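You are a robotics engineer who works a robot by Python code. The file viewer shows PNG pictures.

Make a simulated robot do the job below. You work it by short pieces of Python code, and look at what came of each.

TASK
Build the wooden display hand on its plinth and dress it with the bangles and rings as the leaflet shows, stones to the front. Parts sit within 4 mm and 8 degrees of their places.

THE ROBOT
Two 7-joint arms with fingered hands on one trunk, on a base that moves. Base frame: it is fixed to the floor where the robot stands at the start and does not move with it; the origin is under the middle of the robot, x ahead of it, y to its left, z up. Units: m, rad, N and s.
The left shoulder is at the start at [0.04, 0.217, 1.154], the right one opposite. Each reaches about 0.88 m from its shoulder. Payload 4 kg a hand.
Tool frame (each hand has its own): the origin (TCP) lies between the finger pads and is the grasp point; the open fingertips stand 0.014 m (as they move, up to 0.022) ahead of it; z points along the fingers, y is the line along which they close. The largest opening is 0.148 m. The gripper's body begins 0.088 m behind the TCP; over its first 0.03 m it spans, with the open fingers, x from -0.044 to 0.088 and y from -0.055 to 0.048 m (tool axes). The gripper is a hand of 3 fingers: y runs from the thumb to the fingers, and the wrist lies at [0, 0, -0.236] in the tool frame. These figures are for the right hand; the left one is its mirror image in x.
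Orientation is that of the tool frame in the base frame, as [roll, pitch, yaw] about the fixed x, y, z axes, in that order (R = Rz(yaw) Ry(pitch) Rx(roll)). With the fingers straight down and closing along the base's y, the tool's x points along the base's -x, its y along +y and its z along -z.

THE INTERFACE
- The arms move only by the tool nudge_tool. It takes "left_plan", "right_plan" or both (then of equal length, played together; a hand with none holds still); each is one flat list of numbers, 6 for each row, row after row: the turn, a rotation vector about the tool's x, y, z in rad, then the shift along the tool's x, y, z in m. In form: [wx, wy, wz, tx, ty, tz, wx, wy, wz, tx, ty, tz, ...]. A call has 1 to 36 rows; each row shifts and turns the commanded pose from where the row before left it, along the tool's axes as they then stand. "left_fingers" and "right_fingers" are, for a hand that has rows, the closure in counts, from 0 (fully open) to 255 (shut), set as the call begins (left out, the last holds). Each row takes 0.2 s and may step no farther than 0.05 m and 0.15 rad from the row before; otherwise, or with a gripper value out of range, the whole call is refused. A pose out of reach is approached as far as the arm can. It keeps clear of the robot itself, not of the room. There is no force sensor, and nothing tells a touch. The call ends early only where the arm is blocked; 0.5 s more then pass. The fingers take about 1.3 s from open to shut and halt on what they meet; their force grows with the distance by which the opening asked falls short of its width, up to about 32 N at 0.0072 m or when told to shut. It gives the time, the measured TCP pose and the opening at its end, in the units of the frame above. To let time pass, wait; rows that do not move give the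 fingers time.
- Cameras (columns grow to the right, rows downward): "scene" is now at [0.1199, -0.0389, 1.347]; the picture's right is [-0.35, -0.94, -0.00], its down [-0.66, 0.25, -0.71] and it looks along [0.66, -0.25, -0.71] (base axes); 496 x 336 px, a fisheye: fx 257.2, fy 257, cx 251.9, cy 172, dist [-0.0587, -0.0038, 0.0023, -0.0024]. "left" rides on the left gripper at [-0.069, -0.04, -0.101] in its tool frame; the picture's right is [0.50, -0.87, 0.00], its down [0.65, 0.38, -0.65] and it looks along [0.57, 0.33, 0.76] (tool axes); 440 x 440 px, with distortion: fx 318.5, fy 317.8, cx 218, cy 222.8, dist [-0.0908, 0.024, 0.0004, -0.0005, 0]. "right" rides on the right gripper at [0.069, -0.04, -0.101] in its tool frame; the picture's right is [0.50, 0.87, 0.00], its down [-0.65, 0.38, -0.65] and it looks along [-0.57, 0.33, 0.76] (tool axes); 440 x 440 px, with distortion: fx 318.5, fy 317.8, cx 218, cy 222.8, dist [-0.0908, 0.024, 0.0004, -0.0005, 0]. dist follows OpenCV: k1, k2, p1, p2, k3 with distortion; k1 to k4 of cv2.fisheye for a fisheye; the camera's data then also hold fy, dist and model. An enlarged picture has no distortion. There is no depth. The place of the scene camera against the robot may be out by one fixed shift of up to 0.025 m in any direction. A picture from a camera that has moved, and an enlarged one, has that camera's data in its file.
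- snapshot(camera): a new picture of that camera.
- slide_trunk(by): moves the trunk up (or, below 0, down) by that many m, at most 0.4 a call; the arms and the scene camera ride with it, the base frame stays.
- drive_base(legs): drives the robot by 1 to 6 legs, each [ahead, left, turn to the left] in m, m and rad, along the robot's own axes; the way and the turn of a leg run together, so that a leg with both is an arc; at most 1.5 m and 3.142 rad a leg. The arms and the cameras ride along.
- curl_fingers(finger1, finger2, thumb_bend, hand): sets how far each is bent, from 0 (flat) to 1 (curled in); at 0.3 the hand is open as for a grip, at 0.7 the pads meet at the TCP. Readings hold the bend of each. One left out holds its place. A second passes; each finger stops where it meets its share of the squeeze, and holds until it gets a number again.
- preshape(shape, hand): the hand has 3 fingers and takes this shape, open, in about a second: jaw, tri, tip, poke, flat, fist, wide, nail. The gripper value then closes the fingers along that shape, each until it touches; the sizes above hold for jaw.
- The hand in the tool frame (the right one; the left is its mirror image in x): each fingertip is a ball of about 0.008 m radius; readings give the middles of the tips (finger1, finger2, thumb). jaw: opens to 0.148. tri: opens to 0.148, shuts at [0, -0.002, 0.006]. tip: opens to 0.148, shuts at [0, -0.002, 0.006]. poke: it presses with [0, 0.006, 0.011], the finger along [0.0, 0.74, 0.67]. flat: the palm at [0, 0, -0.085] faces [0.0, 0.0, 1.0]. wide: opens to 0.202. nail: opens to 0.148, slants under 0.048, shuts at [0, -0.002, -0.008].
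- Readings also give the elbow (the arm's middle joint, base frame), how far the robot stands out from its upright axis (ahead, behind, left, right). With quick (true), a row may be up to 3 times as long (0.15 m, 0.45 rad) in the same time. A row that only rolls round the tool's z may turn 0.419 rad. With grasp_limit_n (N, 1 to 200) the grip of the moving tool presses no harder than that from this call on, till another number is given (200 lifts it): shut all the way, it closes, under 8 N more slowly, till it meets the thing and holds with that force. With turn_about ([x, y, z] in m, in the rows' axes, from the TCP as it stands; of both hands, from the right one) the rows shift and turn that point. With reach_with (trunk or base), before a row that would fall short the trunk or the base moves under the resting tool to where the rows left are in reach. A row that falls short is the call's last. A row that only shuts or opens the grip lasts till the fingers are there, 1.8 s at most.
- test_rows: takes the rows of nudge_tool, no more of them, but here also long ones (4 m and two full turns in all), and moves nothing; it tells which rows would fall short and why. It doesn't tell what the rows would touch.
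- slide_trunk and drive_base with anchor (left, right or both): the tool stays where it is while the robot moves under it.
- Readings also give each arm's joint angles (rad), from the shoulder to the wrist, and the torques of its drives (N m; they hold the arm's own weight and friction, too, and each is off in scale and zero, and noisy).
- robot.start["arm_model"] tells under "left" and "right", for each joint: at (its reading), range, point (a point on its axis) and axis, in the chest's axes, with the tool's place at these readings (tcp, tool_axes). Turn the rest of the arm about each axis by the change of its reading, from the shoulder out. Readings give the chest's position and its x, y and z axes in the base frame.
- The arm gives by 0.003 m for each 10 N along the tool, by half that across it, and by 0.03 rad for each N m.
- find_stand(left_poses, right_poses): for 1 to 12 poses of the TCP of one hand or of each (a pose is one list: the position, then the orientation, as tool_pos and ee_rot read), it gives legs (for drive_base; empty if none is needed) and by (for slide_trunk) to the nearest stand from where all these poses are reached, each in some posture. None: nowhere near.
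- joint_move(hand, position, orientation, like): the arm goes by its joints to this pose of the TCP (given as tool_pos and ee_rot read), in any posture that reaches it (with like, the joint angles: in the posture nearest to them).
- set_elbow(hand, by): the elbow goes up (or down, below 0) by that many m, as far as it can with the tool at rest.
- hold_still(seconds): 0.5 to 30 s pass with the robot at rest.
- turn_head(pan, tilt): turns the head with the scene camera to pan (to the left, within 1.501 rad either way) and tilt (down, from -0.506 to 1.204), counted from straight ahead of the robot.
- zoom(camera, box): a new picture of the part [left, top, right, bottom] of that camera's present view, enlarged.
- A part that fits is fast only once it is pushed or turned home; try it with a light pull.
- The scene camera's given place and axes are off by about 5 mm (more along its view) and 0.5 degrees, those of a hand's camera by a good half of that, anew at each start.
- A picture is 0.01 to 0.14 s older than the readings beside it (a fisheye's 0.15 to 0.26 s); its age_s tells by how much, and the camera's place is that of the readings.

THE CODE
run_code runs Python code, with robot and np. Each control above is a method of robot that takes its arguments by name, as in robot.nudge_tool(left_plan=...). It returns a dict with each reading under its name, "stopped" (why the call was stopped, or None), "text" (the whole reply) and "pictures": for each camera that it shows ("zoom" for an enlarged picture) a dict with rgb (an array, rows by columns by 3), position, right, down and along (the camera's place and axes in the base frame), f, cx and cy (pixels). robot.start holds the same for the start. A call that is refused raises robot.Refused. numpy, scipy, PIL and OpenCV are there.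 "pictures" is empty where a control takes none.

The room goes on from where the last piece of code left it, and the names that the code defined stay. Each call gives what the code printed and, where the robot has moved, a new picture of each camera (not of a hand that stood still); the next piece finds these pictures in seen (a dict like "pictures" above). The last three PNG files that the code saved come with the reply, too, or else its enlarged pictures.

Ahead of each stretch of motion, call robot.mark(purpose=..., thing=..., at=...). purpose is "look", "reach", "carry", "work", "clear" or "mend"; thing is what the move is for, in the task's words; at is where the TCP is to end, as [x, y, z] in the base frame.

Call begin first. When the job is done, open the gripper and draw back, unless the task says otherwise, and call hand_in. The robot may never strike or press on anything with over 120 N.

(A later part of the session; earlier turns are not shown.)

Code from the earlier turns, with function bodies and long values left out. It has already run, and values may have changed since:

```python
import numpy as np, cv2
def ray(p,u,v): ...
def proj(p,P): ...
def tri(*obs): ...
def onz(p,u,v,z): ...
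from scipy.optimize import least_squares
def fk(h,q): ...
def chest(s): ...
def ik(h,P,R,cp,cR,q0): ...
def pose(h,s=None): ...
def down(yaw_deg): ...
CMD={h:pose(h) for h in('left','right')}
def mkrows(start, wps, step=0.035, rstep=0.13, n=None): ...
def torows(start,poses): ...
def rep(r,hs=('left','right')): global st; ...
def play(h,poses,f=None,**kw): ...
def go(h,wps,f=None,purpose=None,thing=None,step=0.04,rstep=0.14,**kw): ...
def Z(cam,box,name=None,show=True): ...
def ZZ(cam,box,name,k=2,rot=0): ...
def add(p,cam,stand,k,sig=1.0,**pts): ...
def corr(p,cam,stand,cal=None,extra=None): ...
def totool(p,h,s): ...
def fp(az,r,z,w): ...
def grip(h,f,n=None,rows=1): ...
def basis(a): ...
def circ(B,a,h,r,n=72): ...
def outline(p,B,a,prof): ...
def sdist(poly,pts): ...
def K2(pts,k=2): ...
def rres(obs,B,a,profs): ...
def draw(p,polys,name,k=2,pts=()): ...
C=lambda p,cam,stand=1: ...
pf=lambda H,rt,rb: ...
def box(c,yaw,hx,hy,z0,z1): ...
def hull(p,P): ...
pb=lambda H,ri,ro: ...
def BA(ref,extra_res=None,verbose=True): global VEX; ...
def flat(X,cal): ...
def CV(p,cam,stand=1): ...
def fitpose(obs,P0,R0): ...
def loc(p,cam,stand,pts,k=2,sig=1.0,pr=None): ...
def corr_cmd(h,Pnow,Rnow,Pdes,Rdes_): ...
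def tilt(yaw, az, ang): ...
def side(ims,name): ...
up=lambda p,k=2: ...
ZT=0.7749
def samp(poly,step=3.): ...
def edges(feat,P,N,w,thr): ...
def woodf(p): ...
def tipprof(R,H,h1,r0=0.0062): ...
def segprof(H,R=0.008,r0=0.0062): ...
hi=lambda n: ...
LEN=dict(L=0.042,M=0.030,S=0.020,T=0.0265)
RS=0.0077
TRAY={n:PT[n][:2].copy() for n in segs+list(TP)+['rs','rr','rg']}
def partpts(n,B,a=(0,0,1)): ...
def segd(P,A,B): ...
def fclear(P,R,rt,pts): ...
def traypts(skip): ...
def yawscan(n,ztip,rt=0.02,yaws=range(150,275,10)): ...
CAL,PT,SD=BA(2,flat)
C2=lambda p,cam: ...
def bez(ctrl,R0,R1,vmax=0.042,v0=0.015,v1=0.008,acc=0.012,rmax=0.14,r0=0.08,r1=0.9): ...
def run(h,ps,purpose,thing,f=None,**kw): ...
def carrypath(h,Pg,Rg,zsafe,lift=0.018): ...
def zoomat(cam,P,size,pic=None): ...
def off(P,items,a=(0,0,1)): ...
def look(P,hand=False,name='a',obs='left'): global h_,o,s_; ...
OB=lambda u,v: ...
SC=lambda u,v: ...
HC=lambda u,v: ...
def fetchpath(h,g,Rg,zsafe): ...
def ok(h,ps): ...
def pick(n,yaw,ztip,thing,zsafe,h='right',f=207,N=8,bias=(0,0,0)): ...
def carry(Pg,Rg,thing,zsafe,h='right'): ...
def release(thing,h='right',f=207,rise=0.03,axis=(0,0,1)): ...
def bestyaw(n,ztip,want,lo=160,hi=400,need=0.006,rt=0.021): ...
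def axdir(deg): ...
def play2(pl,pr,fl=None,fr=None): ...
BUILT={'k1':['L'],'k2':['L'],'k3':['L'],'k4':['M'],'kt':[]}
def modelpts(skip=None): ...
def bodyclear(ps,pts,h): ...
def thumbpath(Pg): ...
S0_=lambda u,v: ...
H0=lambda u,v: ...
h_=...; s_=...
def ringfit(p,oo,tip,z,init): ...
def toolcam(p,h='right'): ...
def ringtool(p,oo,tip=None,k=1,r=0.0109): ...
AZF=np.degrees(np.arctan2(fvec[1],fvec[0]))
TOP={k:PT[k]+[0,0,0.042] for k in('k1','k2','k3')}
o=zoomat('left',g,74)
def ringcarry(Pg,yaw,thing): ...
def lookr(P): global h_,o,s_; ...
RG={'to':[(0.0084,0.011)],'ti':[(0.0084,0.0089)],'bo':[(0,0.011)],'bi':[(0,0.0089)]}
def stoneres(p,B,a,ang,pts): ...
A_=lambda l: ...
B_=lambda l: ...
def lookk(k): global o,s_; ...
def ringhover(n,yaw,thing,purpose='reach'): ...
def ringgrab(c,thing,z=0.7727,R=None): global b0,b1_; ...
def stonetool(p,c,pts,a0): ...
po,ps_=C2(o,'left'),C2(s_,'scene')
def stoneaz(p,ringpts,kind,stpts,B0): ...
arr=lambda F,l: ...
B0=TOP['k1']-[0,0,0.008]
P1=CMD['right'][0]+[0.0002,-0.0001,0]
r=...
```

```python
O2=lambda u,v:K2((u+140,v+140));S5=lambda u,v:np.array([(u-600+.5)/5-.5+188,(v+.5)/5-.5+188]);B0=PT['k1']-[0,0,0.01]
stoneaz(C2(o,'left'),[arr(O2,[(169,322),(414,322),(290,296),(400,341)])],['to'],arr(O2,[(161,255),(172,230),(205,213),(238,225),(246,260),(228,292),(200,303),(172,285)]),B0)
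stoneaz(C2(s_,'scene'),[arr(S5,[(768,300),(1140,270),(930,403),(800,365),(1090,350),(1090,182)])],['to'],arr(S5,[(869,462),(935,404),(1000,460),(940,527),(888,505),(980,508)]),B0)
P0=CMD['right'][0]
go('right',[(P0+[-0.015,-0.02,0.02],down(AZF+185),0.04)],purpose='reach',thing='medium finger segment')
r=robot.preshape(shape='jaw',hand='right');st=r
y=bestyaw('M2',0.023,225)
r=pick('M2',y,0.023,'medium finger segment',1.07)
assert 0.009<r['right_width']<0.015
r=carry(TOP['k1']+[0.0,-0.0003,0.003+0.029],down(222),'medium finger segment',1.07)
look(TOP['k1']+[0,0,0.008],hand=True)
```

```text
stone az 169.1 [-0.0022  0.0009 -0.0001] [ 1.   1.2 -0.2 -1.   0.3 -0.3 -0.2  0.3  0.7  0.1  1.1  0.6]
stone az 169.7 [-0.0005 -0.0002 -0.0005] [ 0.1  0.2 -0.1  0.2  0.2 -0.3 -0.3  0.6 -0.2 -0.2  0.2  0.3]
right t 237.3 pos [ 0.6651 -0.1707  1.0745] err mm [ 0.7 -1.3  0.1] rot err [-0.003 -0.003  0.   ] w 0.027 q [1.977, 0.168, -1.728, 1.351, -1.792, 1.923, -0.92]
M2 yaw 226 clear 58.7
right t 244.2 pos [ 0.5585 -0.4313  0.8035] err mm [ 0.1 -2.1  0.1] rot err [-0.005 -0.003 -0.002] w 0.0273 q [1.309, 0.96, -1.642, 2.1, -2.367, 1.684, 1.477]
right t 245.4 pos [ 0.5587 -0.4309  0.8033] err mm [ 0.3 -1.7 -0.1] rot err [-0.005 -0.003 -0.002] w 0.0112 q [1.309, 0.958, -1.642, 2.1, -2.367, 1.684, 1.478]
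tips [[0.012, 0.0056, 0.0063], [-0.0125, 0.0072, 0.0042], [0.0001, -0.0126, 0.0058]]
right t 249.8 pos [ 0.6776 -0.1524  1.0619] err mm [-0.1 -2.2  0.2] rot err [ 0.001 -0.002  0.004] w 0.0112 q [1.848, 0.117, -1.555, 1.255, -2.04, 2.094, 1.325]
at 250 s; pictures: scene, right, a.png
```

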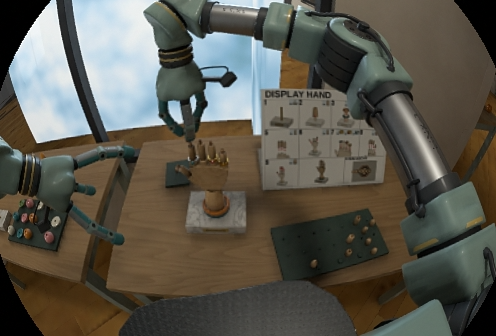

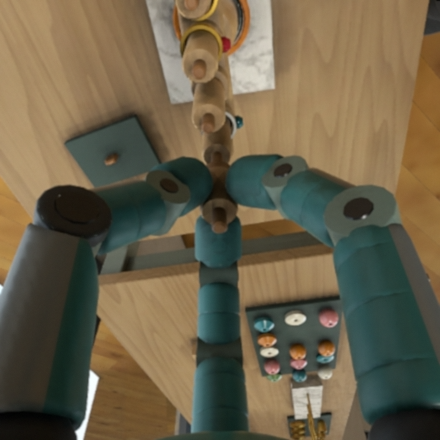

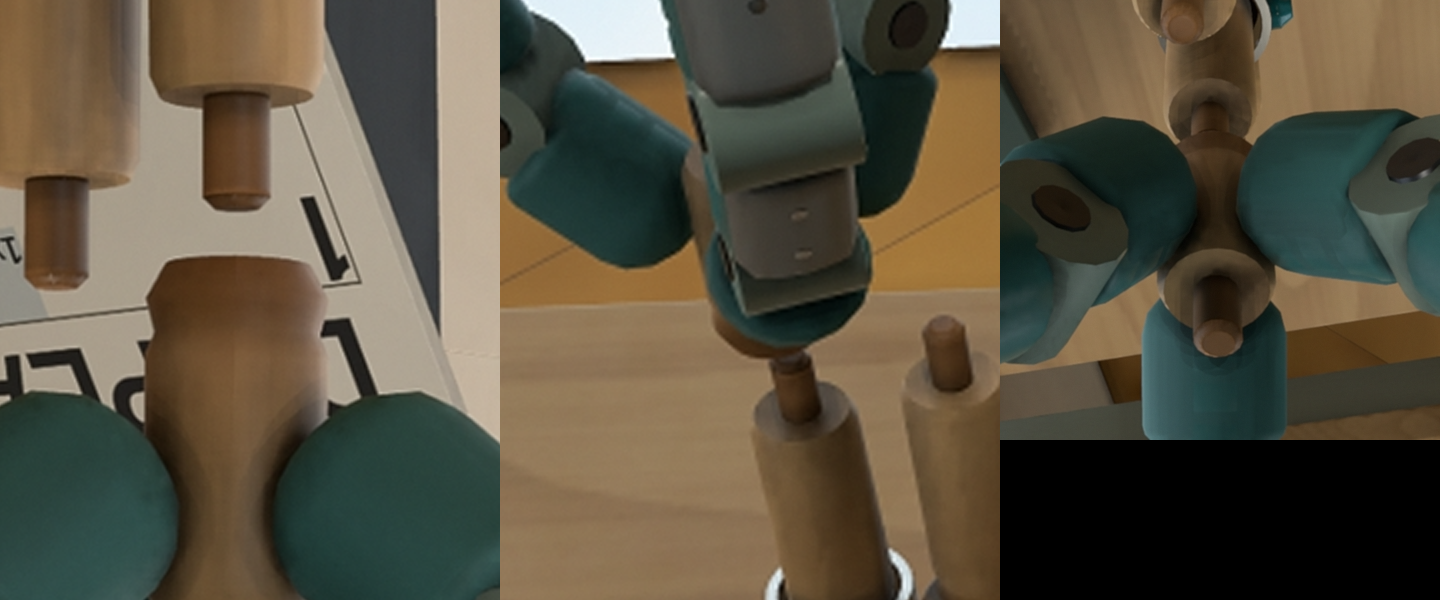

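```python
def insert(d,gap,thing,k,hy=(0.0002,0.0007,0),press=0.0012):
    P1=CMD['right'][0]-d+np.array(hy)
    r=go('right',[(P1-[0,0,max(gap-0.001,0.001)],None,0.002),(P1-[0,0,gap+0.004],None,0.0025),(P1-[0,0,gap+0.010+press],None,0.0037)],purpose='carry',thing=thing);print(r['right_fingertips'])
    look(TOP[k]+[0,0,0.008])
d=off(TOP['k1'],[(o,'left',OB(236.5,190),OB(236.5,298),1),(s_,'scene',SC(793,368),SC(767,315),0.7),(h_,'right',HC(1210,115),HC(1213,150),0.6)])
insert(d,0.0048,'medium finger segment','k1')
```

```text
offset mm [-0.8   1.29  0.  ] res [-0.26  0.34 -0.4   0.  ]
right t 251.3 pos [ 0.6784 -0.1513  1.0478] err mm [-0.3 -0.5  2.1] rot err [ 0.001 -0.002  0.006] w 0.0113 q [1.82, 0.119, -1.557, 1.269, -2.051, 2.07, 1.346]
[[0.0107, 0.0061, 0.0047], [-0.0125, 0.0072, 0.0042], [0.0001, -0.0126, 0.0058]]
at 251 s; pictures: scene, right, a.png
```

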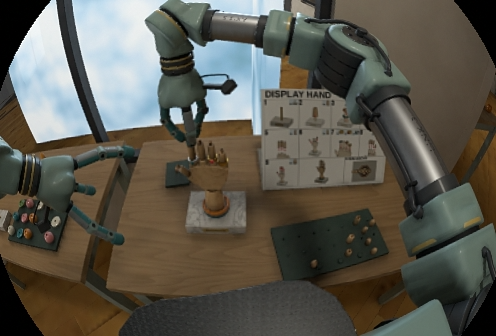

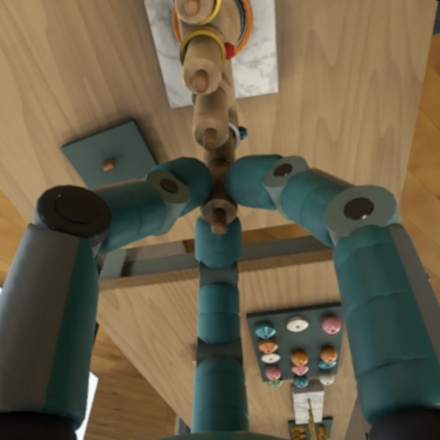

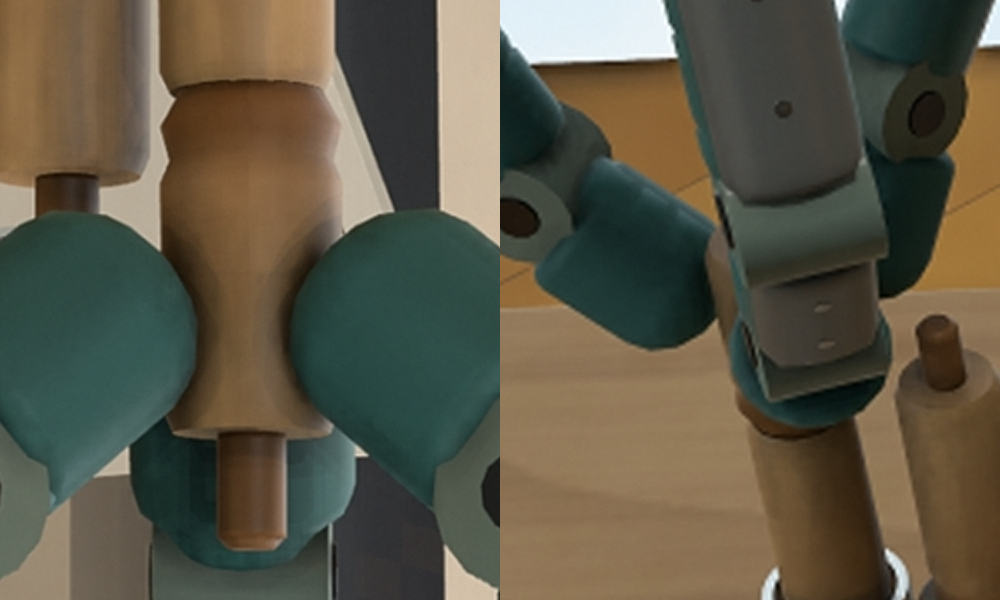

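```python
release('medium finger segment');BUILT['k1'].append('M')
y=bestyaw('M4',0.023,190)
r=pick('M4',y,0.023,'medium finger segment',1.09,bias=(0,-0.001,0))
assert 0.009<r['right_width']<0.015
r=carry(TOP['k2']+[0.0002,-0.0003,0.002+0.029],down(171),'medium finger segment',1.07)
look(TOP['k2']+[0,0,0.008],hand=True)
```

```text
right t 252.7 pos [ 0.678  -0.1515  1.0443] err mm [-0.7 -0.7 -1.4] rot err [ 0.001 -0.002  0.004] w 0.0287 q [1.817, 0.12, -1.557, 1.272, -2.053, 2.068, 1.347]
tips [[0.0196, 0.0114, 0.0052], [-0.0191, 0.0112, 0.0054], [0.0013, -0.0221, 0.0058]]
right t 253.6 pos [ 0.6786 -0.1528  1.0765] err mm [-0.1 -2.   0.8] rot err [ 0.001 -0.002  0.004] w 0.029 q [1.876, 0.108, -1.562, 1.225, -2.025, 2.112, 1.297]
M4 yaw 190 clear 8.2
right t 258.4 pos [ 0.5589 -0.5584  0.8018] err mm [ 0.2 -1.  -1.6] rot err [ 0.002 -0.003 -0.001] w 0.029 q [1.299, 1.243, -1.628, 1.981, -2.244, 1.562, 1.754]
right t 259.9 pos [ 0.5588 -0.5584  0.8018] err mm [ 0.1 -1.  -1.6] rot err [ 0.002 -0.003 -0.001] w 0.013 q [1.299, 1.243, -1.628, 1.981, -2.244, 1.562, 1.754]
tips [[0.0108, 0.007, 0.0052], [-0.012, 0.007, 0.0053], [-0.0004, -0.0126, 0.0048]]
right t 265.1 pos [ 0.6742 -0.1729  1.066 ] err mm [-0.2 -0.9  0.2] rot err [-0.005  0.001  0.002] w 0.0131 q [1.792, 0.171, -1.459, 1.323, -2.178, 2.208, 2.173]
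at 265 s; pictures: scene, right, a.png
```

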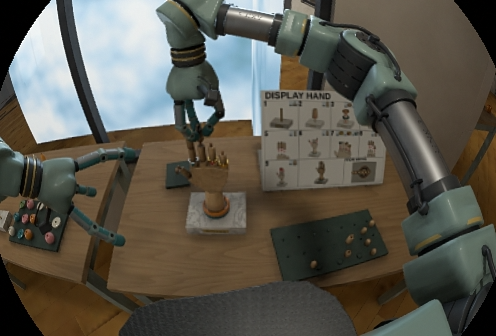

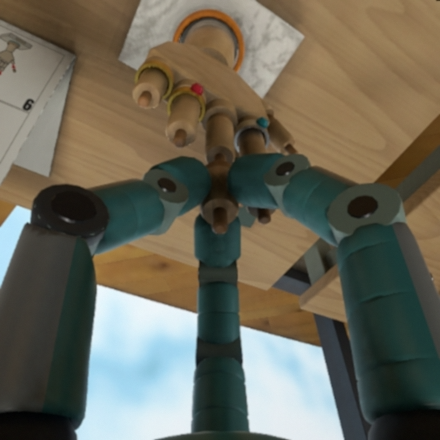

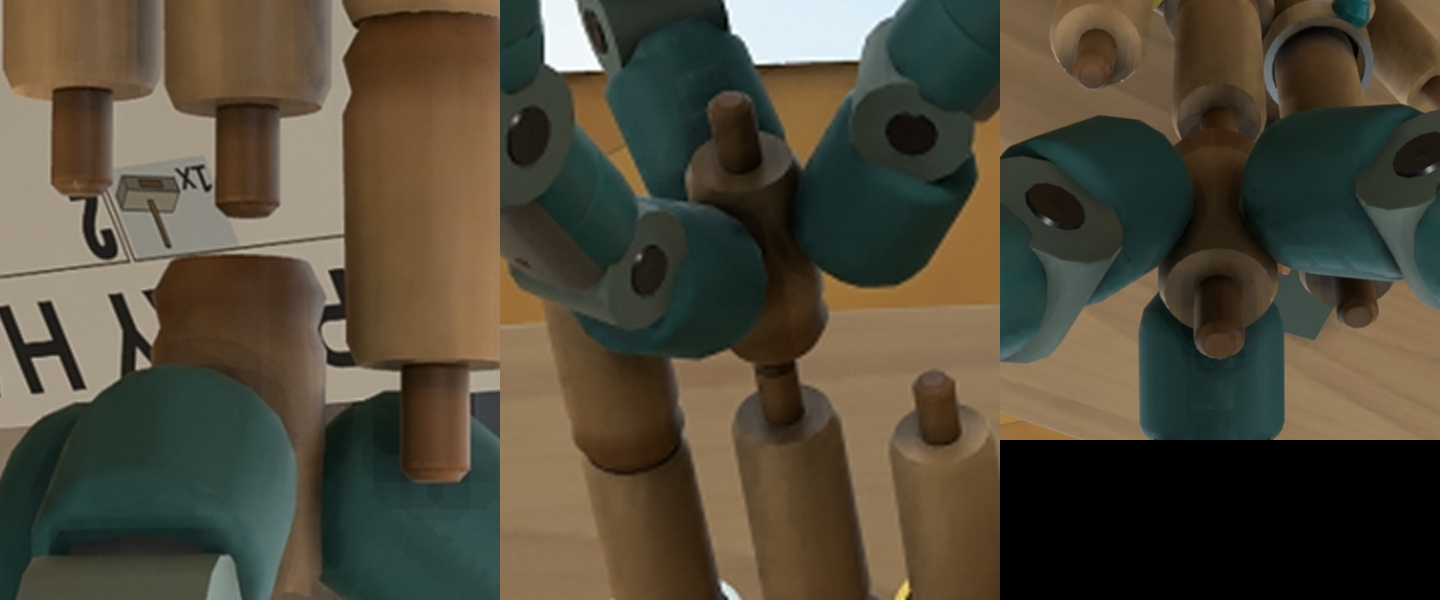

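```python
d=off(TOP['k2'],[(o,'left',OB(247.5,195),OB(240,297),1),(s_,'scene',SC(777,378),SC(774,315),0.7),(h_,'right',HC(1219,118),HC(1215,150),0.6)])
insert(d,0.0044,'medium finger segment','k2',hy=(0,0.0003,0))
```

```text
offset mm [-0.1 -1.   0. ] res [ 0.03 -0.14  0.14  0.  ]
right t 267.0 pos [ 0.6746 -0.1725  1.0505] err mm [ 0.1 -1.8  0.3] rot err [-0.005  0.001  0.   ] w 0.0133 q [1.763, 0.173, -1.459, 1.34, -2.189, 2.185, 2.197]
[[0.0122, 0.0059, 0.0047], [-0.0118, 0.0064, 0.005], [-0.0002, -0.0119, 0.0051]]
at 267 s; pictures: scene, right, a.png
```

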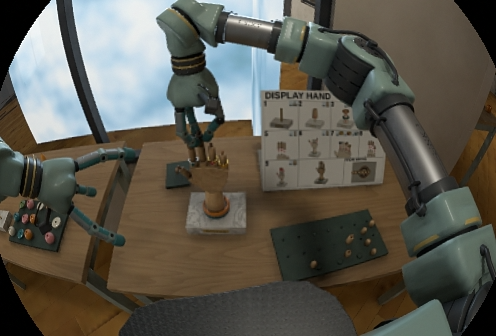

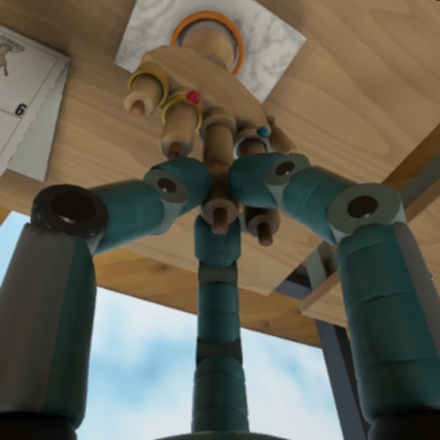

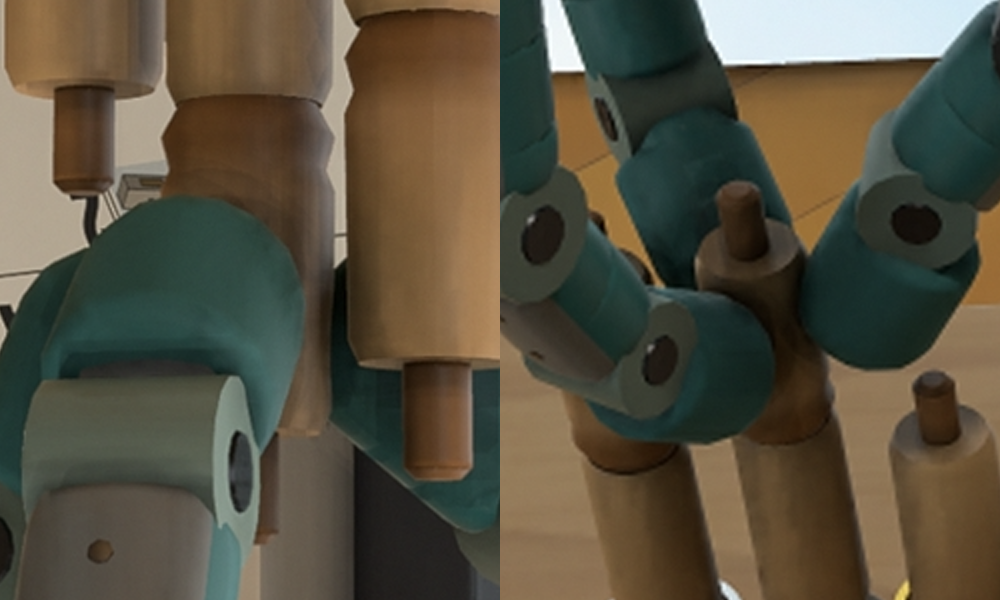

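```python
release('medium finger segment');BUILT['k2'].append('M')
y=bestyaw('M5',0.023,180)
r=pick('M5',y,0.023,'medium finger segment',1.095,bias=(0,-0.001,0))
assert 0.009<r['right_width']<0.015
r=carry(TOP['k3']+[0.0002,0.0003,0.002+0.029],down(171),'medium finger segment',1.07)
look(TOP['k3']+[0,0,0.008],hand=True)
```

```text
right t 268.4 pos [ 0.6741 -0.1713  1.0504] err mm [-0.4 -0.6  0.2] rot err [-0.005  0.001  0.002] w 0.0275 q [1.763, 0.173, -1.459, 1.342, -2.189, 2.185, 2.197]
tips [[0.0188, 0.011, 0.0057], [-0.0189, 0.011, 0.0059], [0.0001, -0.0213, 0.0057]]
right t 269.3 pos [ 0.6734 -0.1721  1.0813] err mm [-1.1 -1.4  1.1] rot err [-0.005  0.001  0.   ] w 0.0283 q [1.833, 0.161, -1.464, 1.292, -2.157, 2.229, 2.145]
M5 yaw 211 clear 6.3
right t 274.3 pos [ 0.5085 -0.5159  0.8057] err mm [ 0.1 -1.5  2.3] rot err [ 0.001  0.002 -0.   ] w 0.0283 q [1.269, 1.248, -1.641, 2.215, -2.347, 1.607, 1.602]
right t 275.5 pos [ 0.5084 -0.5161  0.8053] err mm [-0.  -1.7  1.9] rot err [ 0.001  0.002 -0.   ] w 0.0105 q [1.267, 1.25, -1.641, 2.215, -2.347, 1.606, 1.602]
tips [[0.011, 0.0078, 0.0064], [-0.0109, 0.0073, 0.0063], [-0.0002, -0.0138, 0.0055]]
right t 280.1 pos [ 0.6706 -0.1944  1.0611] err mm [-0.4 -1.3 -0.8] rot err [-0.     0.002  0.003] w 0.0117 q [1.78, 0.232, -1.445, 1.391, -2.185, 2.215, 2.176]
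at 280 s; pictures: scene, right, a.png
```

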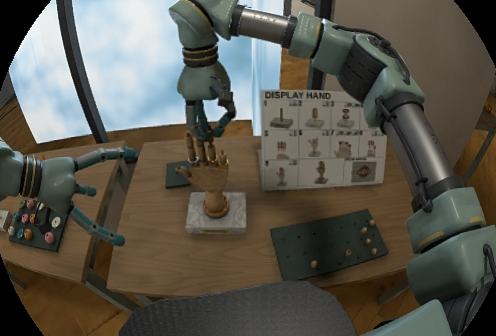

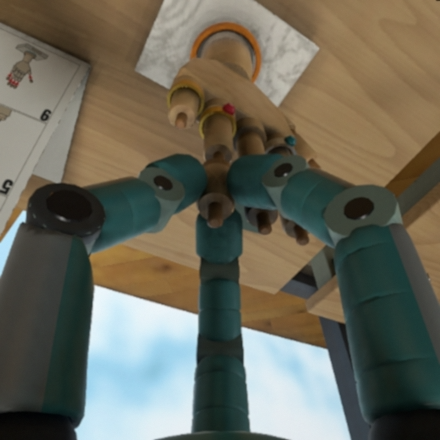

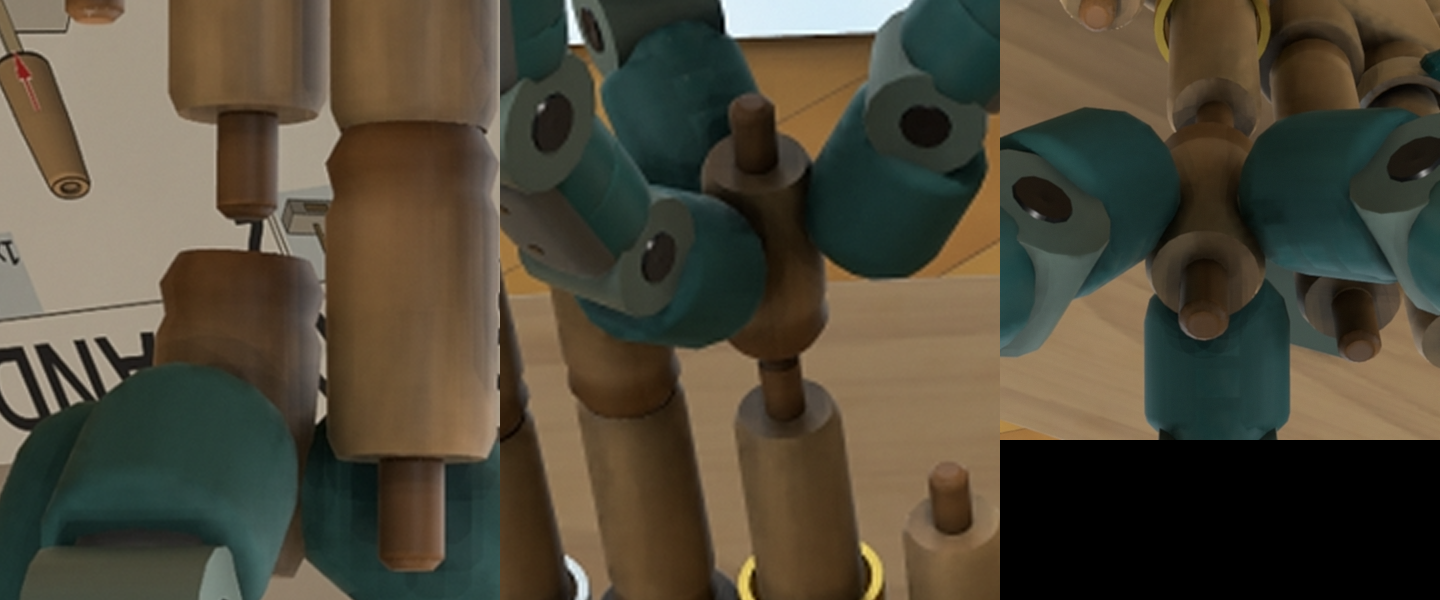

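```python
d=off(TOP['k3'],[(o,'left',OB(247,200),OB(243,275),1),(s_,'scene',SC(782,375),SC(773,308),0.7),(h_,'right',HC(1215,115),HC(1213,145),0.6)])
P1=CMD['right'][0]-d+[0,0.0004,0];gap=0.0038
r=go('right',[(P1-[0,0,gap-0.001],None,0.002),(P1-[0,0,gap+0.003],None,0.002),(P1+[0.0011,0.0009,-gap-0.0112],None,0.003)],purpose='carry',thing='medium finger segment');print(r['right_fingertips'])
look(TOP['k3']+[0,0,0.008])
```

```text
offset mm [-0.15 -0.28  0.  ] res [-0.02  0.1  -0.1   0.  ]
right t 281.8 pos [ 0.6718 -0.1918  1.0478] err mm [-0.5 -0.3  0.9] rot err [-0.     0.002  0.003] w 0.0112 q [1.752, 0.232, -1.447, 1.403, -2.196, 2.196, 2.197]
[[0.0112, 0.0055, 0.0062], [-0.0106, 0.0057, 0.0065], [-0.0002, -0.0138, 0.0055]]
at 282 s; pictures: scene, right, a.png
```

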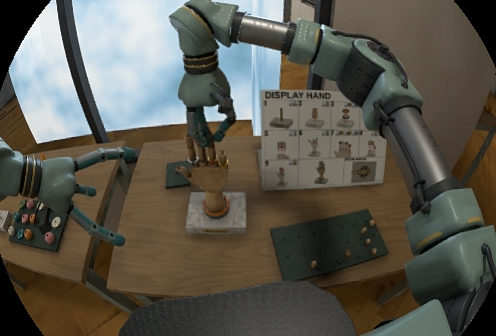

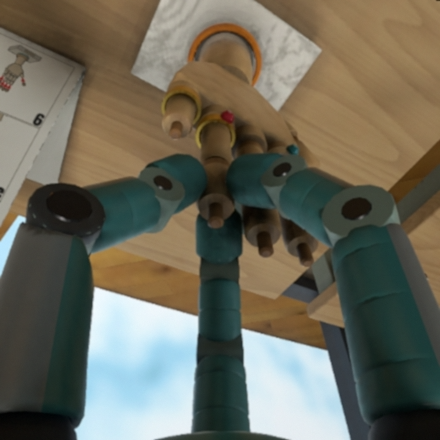

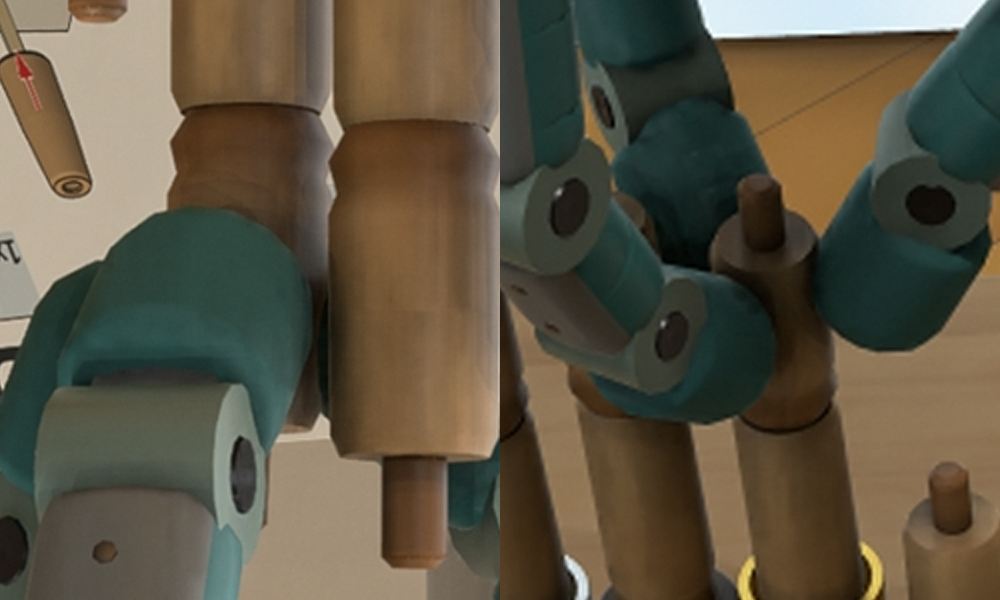

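```python
release('medium finger segment');BUILT['k3'].append('M')
y=bestyaw('S',0.0135,180,need=0.005)
r=pick('S',y,0.0135,'short finger segment',1.095,bias=(0,-0.001,0))
assert 0.009<r['right_width']<0.015
r=carry(TOP['k4']+[0.0002,0.0003,0.002+0.0195],down(171),'short finger segment',1.05)
look(TOP['k4']+[0,0,0.008],hand=True)
```

```text
right t 283.0 pos [ 0.6715 -0.1931  1.0464] err mm [-0.8 -1.6 -0.5] rot err [0.    0.004 0.003] w 0.0264 q [1.751, 0.234, -1.447, 1.405, -2.197, 2.192, 2.197]
tips [[0.0192, 0.0103, 0.0057], [-0.0192, 0.0112, 0.0061], [-0.0003, -0.0217, 0.0056]]
right t 283.9 pos [ 0.6722 -0.1924  1.076 ] err mm [-0.1 -0.9 -0.9] rot err [-0.     0.002  0.002] w 0.0264 q [1.812, 0.222, -1.454, 1.358, -2.168, 2.231, 2.15]
S yaw 196 clear 5.3
right t 288.6 pos [ 0.4711 -0.4966  0.7927] err mm [-0.9 -1.  -1.2] rot err [ 0.003  0.004 -0.005] w 0.0269 q [1.134, 1.25, -1.583, 2.334, -2.456, 1.627, 1.983]
right t 289.9 pos [ 0.4712 -0.4966  0.7927] err mm [-0.8 -1.  -1.2] rot err [ 0.003  0.004 -0.005] w 0.0098 q [1.134, 1.25, -1.583, 2.334, -2.456, 1.628, 1.983]
tips [[0.0115, 0.0066, 0.006], [-0.0127, 0.0074, 0.0057], [-0.0002, -0.0118, 0.0061]]
right t 294.4 pos [ 0.6672 -0.2159  1.0294] err mm [-0.1 -1.1 -1.1] rot err [-0.001 -0.002 -0.002] w 0.0119 q [1.717, 0.3, -1.438, 1.492, -2.217, 2.183, 2.222]
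at 294 s; pictures: scene, right, a.png
```

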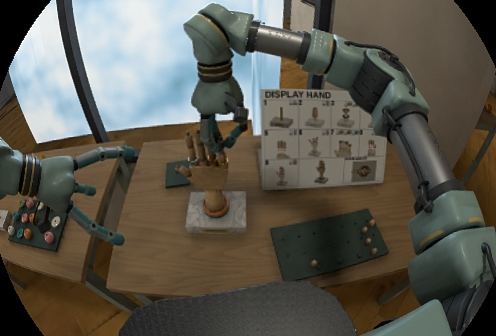

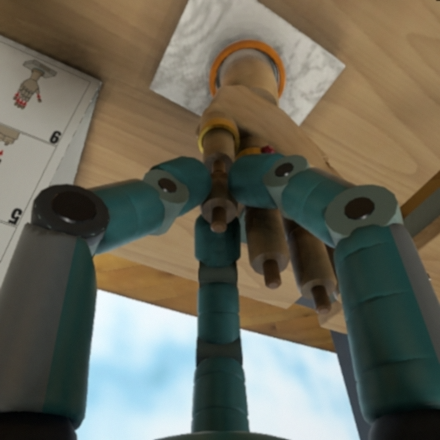

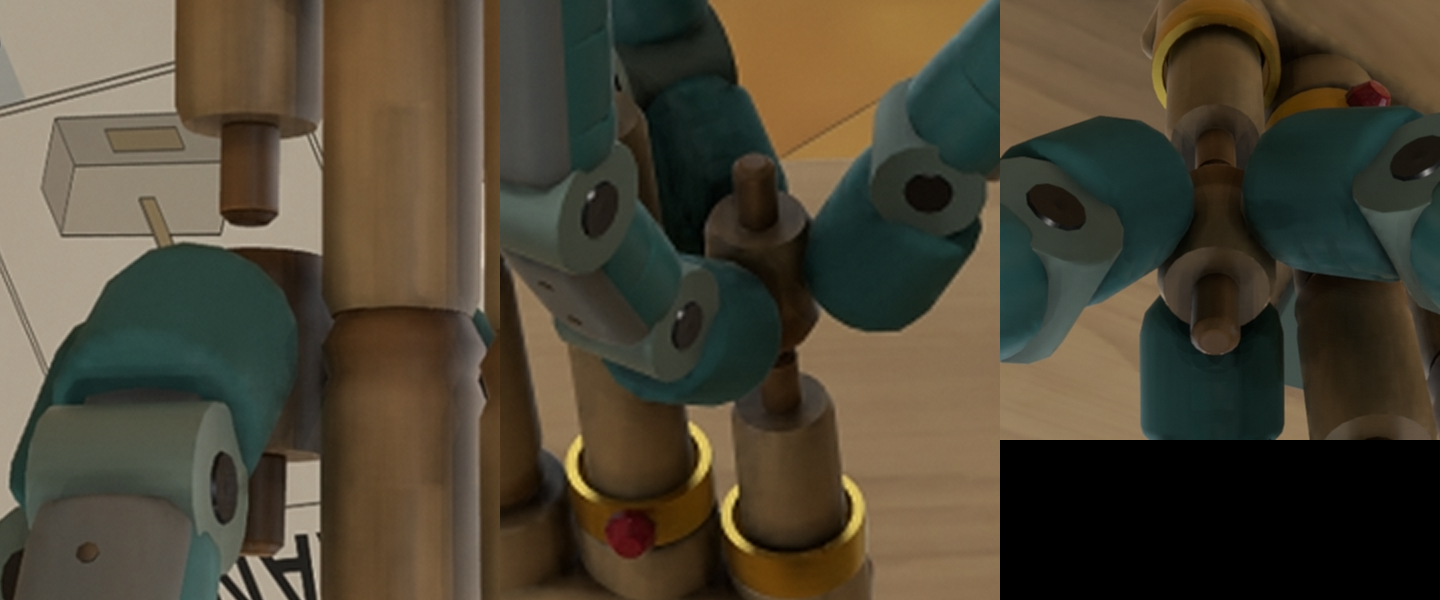

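```python
d=off(TOP['k4'],[(o,'left',OB(249,205),OB(265,280),1),(s_,'scene',SC(782,372),SC(766,315),0.8),(h_,'right',HC(1215,145),HC(1218,185),0.5)])
P1=CMD['right'][0]-d+[0.0001,0.0004,0]
r=go('right',[(P1-[0,0,0.002],None,0.002)],purpose='carry',thing='short finger segment')
look(TOP['k4']+[0,0,0.008],hand=True)
```

```text
offset mm [1.31 1.24 0.  ] res [-0.03  0.11 -0.14  0.  ]
right t 295.3 pos [ 0.6654 -0.2177  1.0292] err mm [-0.6 -2.1  0.7] rot err [-0.001 -0.004 -0.004] w 0.0119 q [1.714, 0.307, -1.436, 1.506, -2.218, 2.183, 2.231]
at 295 s; pictures: scene, a.png
```

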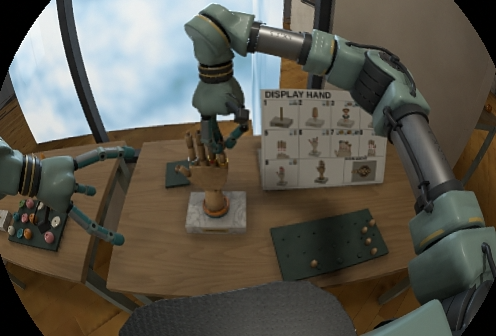

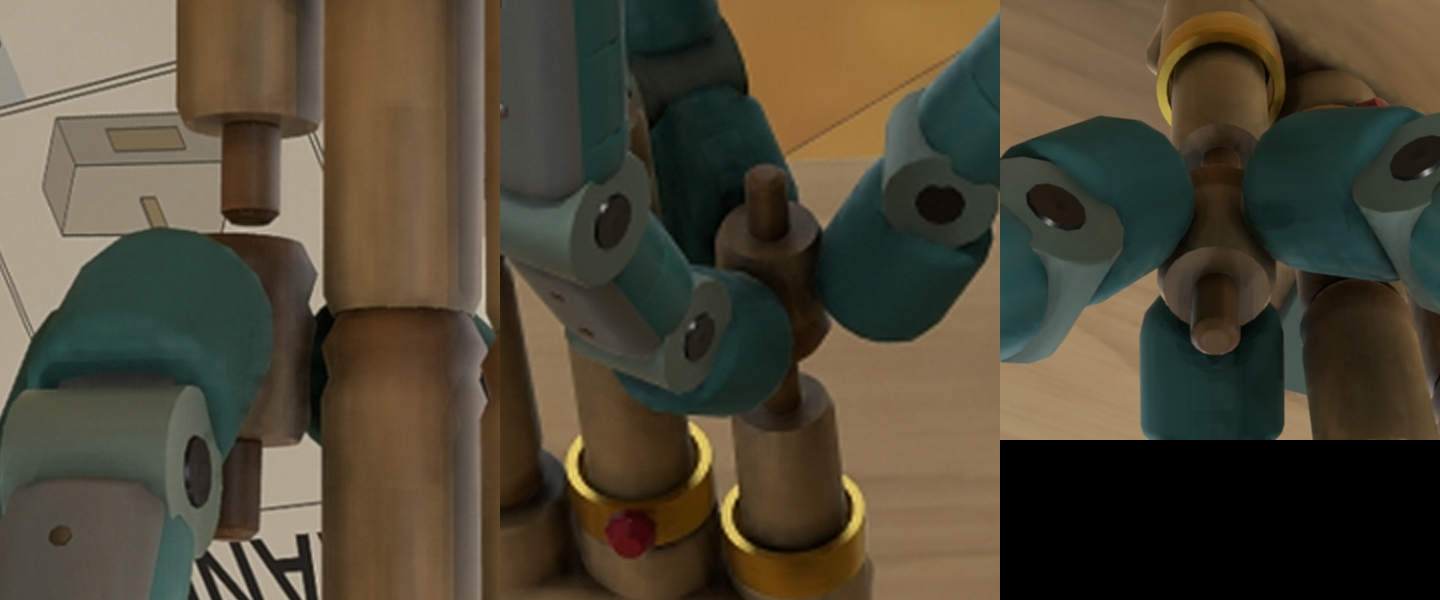

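```python
P1=CMD['right'][0]+[0.0007,0.0003,0];gap=0.002
r=go('right',[(P1-[0,0,0.001],None,0.002),(P1-[0,0,gap+0.003],None,0.002),(P1+[0.0005,0.0004,-gap-0.0112],None,0.003)],purpose='carry',thing='short finger segment');print(r['right_fingertips'])
look(TOP['k4']+[0,0,0.008])
```

```text
right t 296.7 pos [ 0.6678 -0.2151  1.017 ] err mm [ 0.6 -0.2  1.7] rot err [-0.001 -0.004 -0.002] w 0.0108 q [1.689, 0.307, -1.44, 1.51, -2.229, 2.166, 2.241]
[[0.012, 0.0061, 0.0056], [-0.0125, 0.0068, 0.0052], [-0.0001, -0.0115, 0.0059]]
at 297 s; pictures: scene, right, a.png
```

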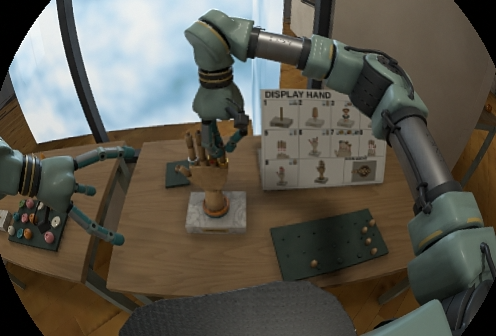

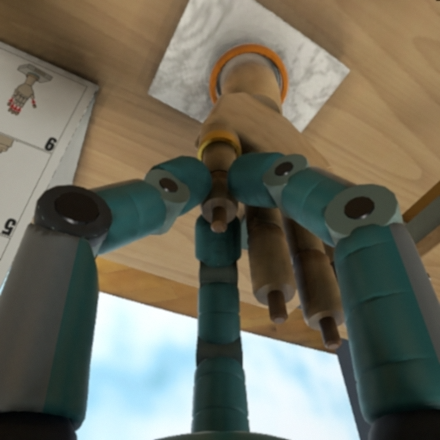

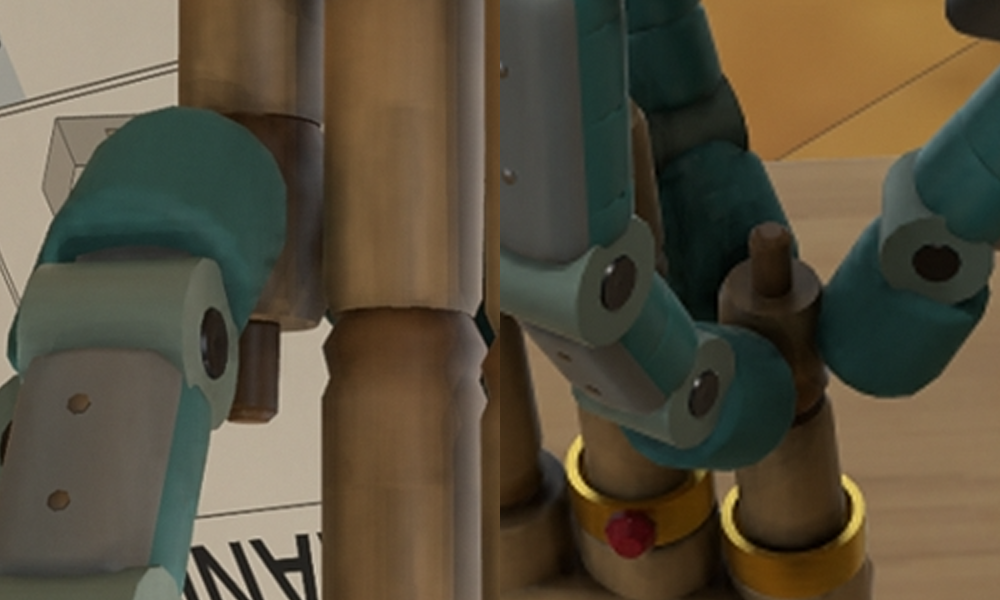

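```python
release('short finger segment',rise=0.065);BUILT['k4'].append('S')
TOP={k:PT[k]+[0,0,sum(LEN[n] for n in BUILT[k])] for k in('k1','k2','k3','k4')}
PEGS=np.concatenate([circ([x,-0.3438-0.043*i,ZT],[0,0,1],0.0057,0.0024,8) for x in(0.5083,0.5585) for i in range(7)])
def traypts(skip):
    return np.concatenate([partpts(n,[*TRAY[n],ZT]) for n in TRAY if n!=skip]+[PEGS]+[circ([*PT[d][:2],ZT],[0,0,1],0.0044,r_,16) for d in('d1','d2','d3') for r_ in(0.004,0.0085)])
for n in('T2','T3','T4','T5'):bestyaw(n,0.0125,215,need=0.005,rt=0.02)
a50=ZZ('scene',[335,205,395,265],'a',k=1);p=C2(a50,'scene')
draw(p,[outline(p,[*TRAY[n],ZT],[0,0,1],tipprof(RS,0.0265,0.014)) for n in('T2','T3','T4','T5')],'a',k=1)
```

```text
right t 297.9 pos [ 0.6664 -0.2159  1.0146] err mm [-0.8 -1.  -0.7] rot err [-0.001 -0.002 -0.002] w 0.0262 q [1.688, 0.307, -1.44, 1.511, -2.229, 2.164, 2.243]
tips [[0.019, 0.0109, 0.0062], [-0.0195, 0.0105, 0.006], [0.0003, -0.0218, 0.0059]]
right t 299.4 pos [ 0.6673 -0.215   1.08  ] err mm [ 0.1 -0.1 -0.3] rot err [-0.001 -0.004 -0.002] w 0.0262 q [1.824, 0.286, -1.447, 1.428, -2.166, 2.246, 2.152]
T2 yaw 214 clear 5.7
T3 yaw 181 clear -1.6
T4 yaw 241 clear 5.6
T5 yaw 349 clear 5.0
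at 299 s; pictures: scene, right, a.png
```

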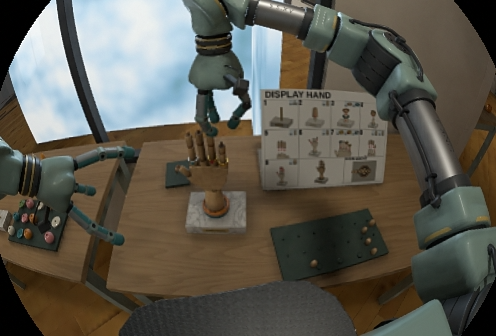

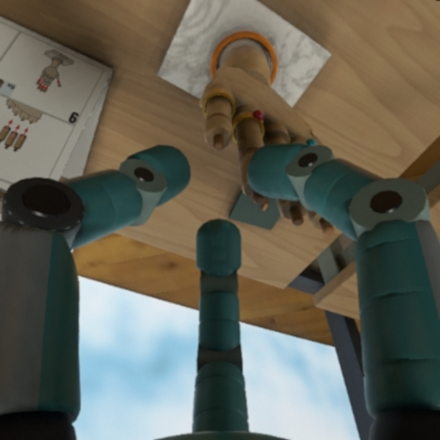

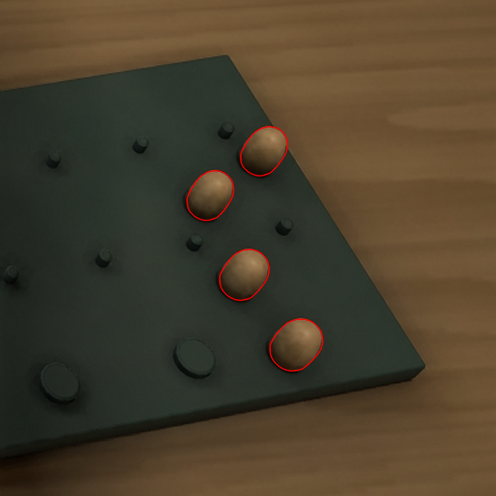

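```python
GC=np.array([0.001,0.0014,0])
def tiphover(n,yaw,h='right',zsafe=1.10):
    A=np.r_[TRAY[n],ZT+0.0125+0.0055+0.016]+([0,0.001,0] if h=='right' else 0)
    ps=fetchpath(h,A-[0,0,0.005],down(yaw),zsafe)[:-1];ok(h,ps);run(h,ps,'reach','fingertip',f=211);return tipfit(h)
def tipfit(h):
    p=Z(h,[170,120,270,220]);q=toolcam(p,h);zt=CMD[h][0][2]-ZT;f=woodf(p);x=np.r_[GC[:2] if h=='right' else [0,0],0.]
    pr=lambda x:tipprof(RS+x[2],0.0265+x[2],0.014)
    for w in(25,8,4):
        P,N=samp(outline(q,[x[0],x[1],zt],[0,0,-1],pr(x)),6);e=edges(f,P,N,w,0.012)
        s=least_squares(lambda x:np.r_[sdist(outline(q,[x[0],x[1],zt],[0,0,-1],pr(x)),e),x[2]/0.0002],x,x_scale=1e-3,loss='soft_l1',f_scale=1.5);x=s.x
    draw(q,[outline(q,[x[0],x[1],zt],[0,0,-1],pr(x))],'a',k=1,pts=e);print('tip in tool',x*1e3,len(e),np.median(abs(s.fun)));return np.r_[x[:2],0]
c=tiphover('T2',214)
```

```text
right t 304.1 pos [ 0.4542 -0.5743  0.8084] err mm [-1.2 -2.9 -0.5] rot err [-0.003  0.004 -0.001] w 0.0245 q [1.293, 1.48, -1.721, 2.297, -2.328, 1.518, 1.452]
tip in tool [0.0932 1.162  0.3861] 101 1.369001140048163
at 304 s; pictures: scene, right, a.png
```

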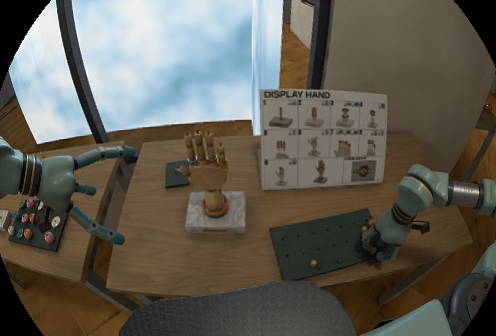

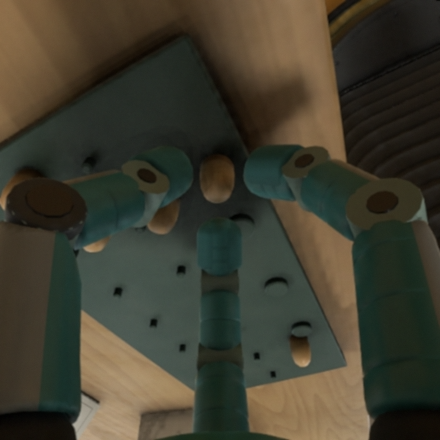

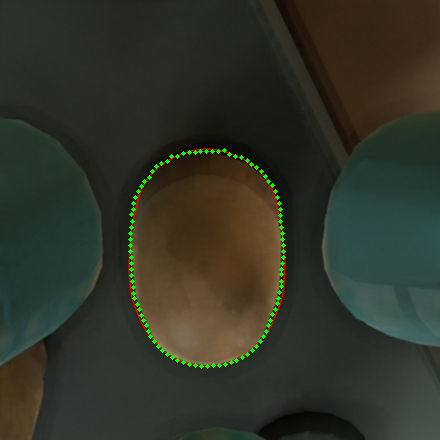

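```python
def tipgrab(c,n,h='right',gc=None):
    dv=CMD[h][1]@(c-(GC if gc is None else gc));g=np.r_[(CMD[h][0]+dv)[:2],ZT+0.012+0.0055];print(dv)
    go(h,[(g+[0,0,0.004],None,0.0065),(g,None,0.004)],purpose='reach',thing='fingertip');b0=Z(h,[170,140,270,240])
    grip(h,255,7);del TRAY[n]
    r=go(h,[(g+[0,0,0.012],None,0.006)],purpose='carry',thing='fingertip');print(r[h+'_fingertips'])
    b1=Z(h,[170,140,270,240]);side([b0['rgb'][40:400,40:400],b1['rgb'][40:400,40:400]],'a');return r
r=tipgrab(c,'T2')
```

```text
[ 0.0009  0.0003 -0.    ]
right t 305.2 pos [ 0.4567 -0.5707  0.7925] err mm [0.5 0.4 0.1] rot err [-0.003  0.004 -0.001] w 0.0245 q [1.255, 1.459, -1.737, 2.272, -2.347, 1.47, 1.482]
right t 306.6 pos [ 0.4565 -0.5707  0.7925] err mm [0.3 0.4 0.1] rot err [-0.003  0.004 -0.001] w 0.0133 q [1.255, 1.459, -1.737, 2.274, -2.347, 1.47, 1.482]
tips [[0.0116, 0.0062, 0.0056], [-0.0126, 0.0075, 0.0052], [-0.0006, -0.0133, 0.0052]]
right t 307.5 pos [ 0.4555 -0.5721  0.8039] err mm [-0.7 -1.  -0.5] rot err [-0.003  0.004 -0.001] w 0.0128 q [1.274, 1.473, -1.717, 2.29, -2.334, 1.506, 1.459]
[[0.0116, 0.0062, 0.0056], [-0.0135, 0.0064, 0.0058], [-0.0006, -0.0133, 0.0052]]
at 308 s; pictures: scene, right, a.png
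```

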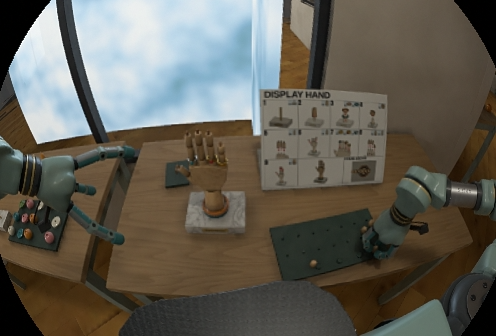

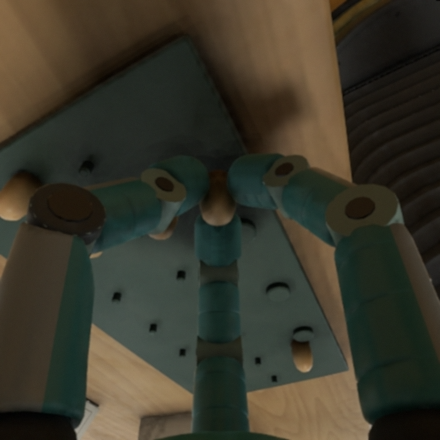

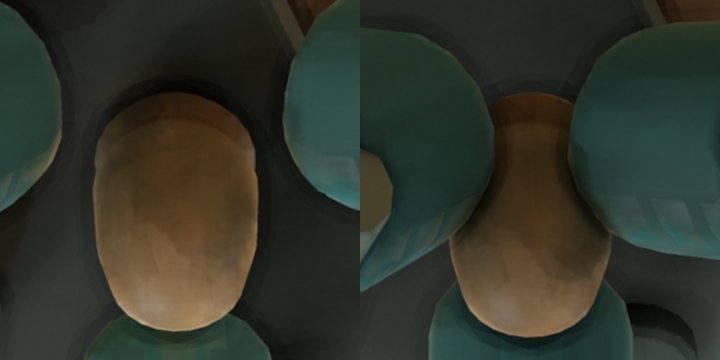

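```python
def tipcarry(k,yaw,zsafe=1.09,b=(0.0002,0.0002)):
    Pg=TOP[k]+[b[0],b[1],0.002+0.0175];P0,R0_=CMD['right'];top=max(zsafe,Pg[2])+0.03
    ps=bez([P0,P0+[0,0,0.10],[P0[0]*.75+Pg[0]*.25,P0[1]*.75+Pg[1]*.25,top],[Pg[0]-0.03,Pg[1]-0.03,top+0.01],[Pg[0],Pg[1],top],Pg],R0_,down(yaw),vmax=0.04)
    ok('right',ps);cl=bodyclear(ps[:-3],modelpts(k),'right');print(cl[-5:]);assert cl.min()>0
    r=run('right',ps,'carry','fingertip');look(TOP[k]+[0,0,0.005],hand=True);return r
r=tipcarry('k2',224)
```

```text
[130. 105.  80.  57.  29.]
right t 312.3 pos [ 0.673  -0.1734  1.0842] err mm [-1.4 -1.9 -0.1] rot err [0.003 0.    0.001] w 0.0129 q [1.874, 0.171, -1.538, 1.302, -2.044, 2.138, 1.269]
at 312 s; pictures: scene, right, a.png
```

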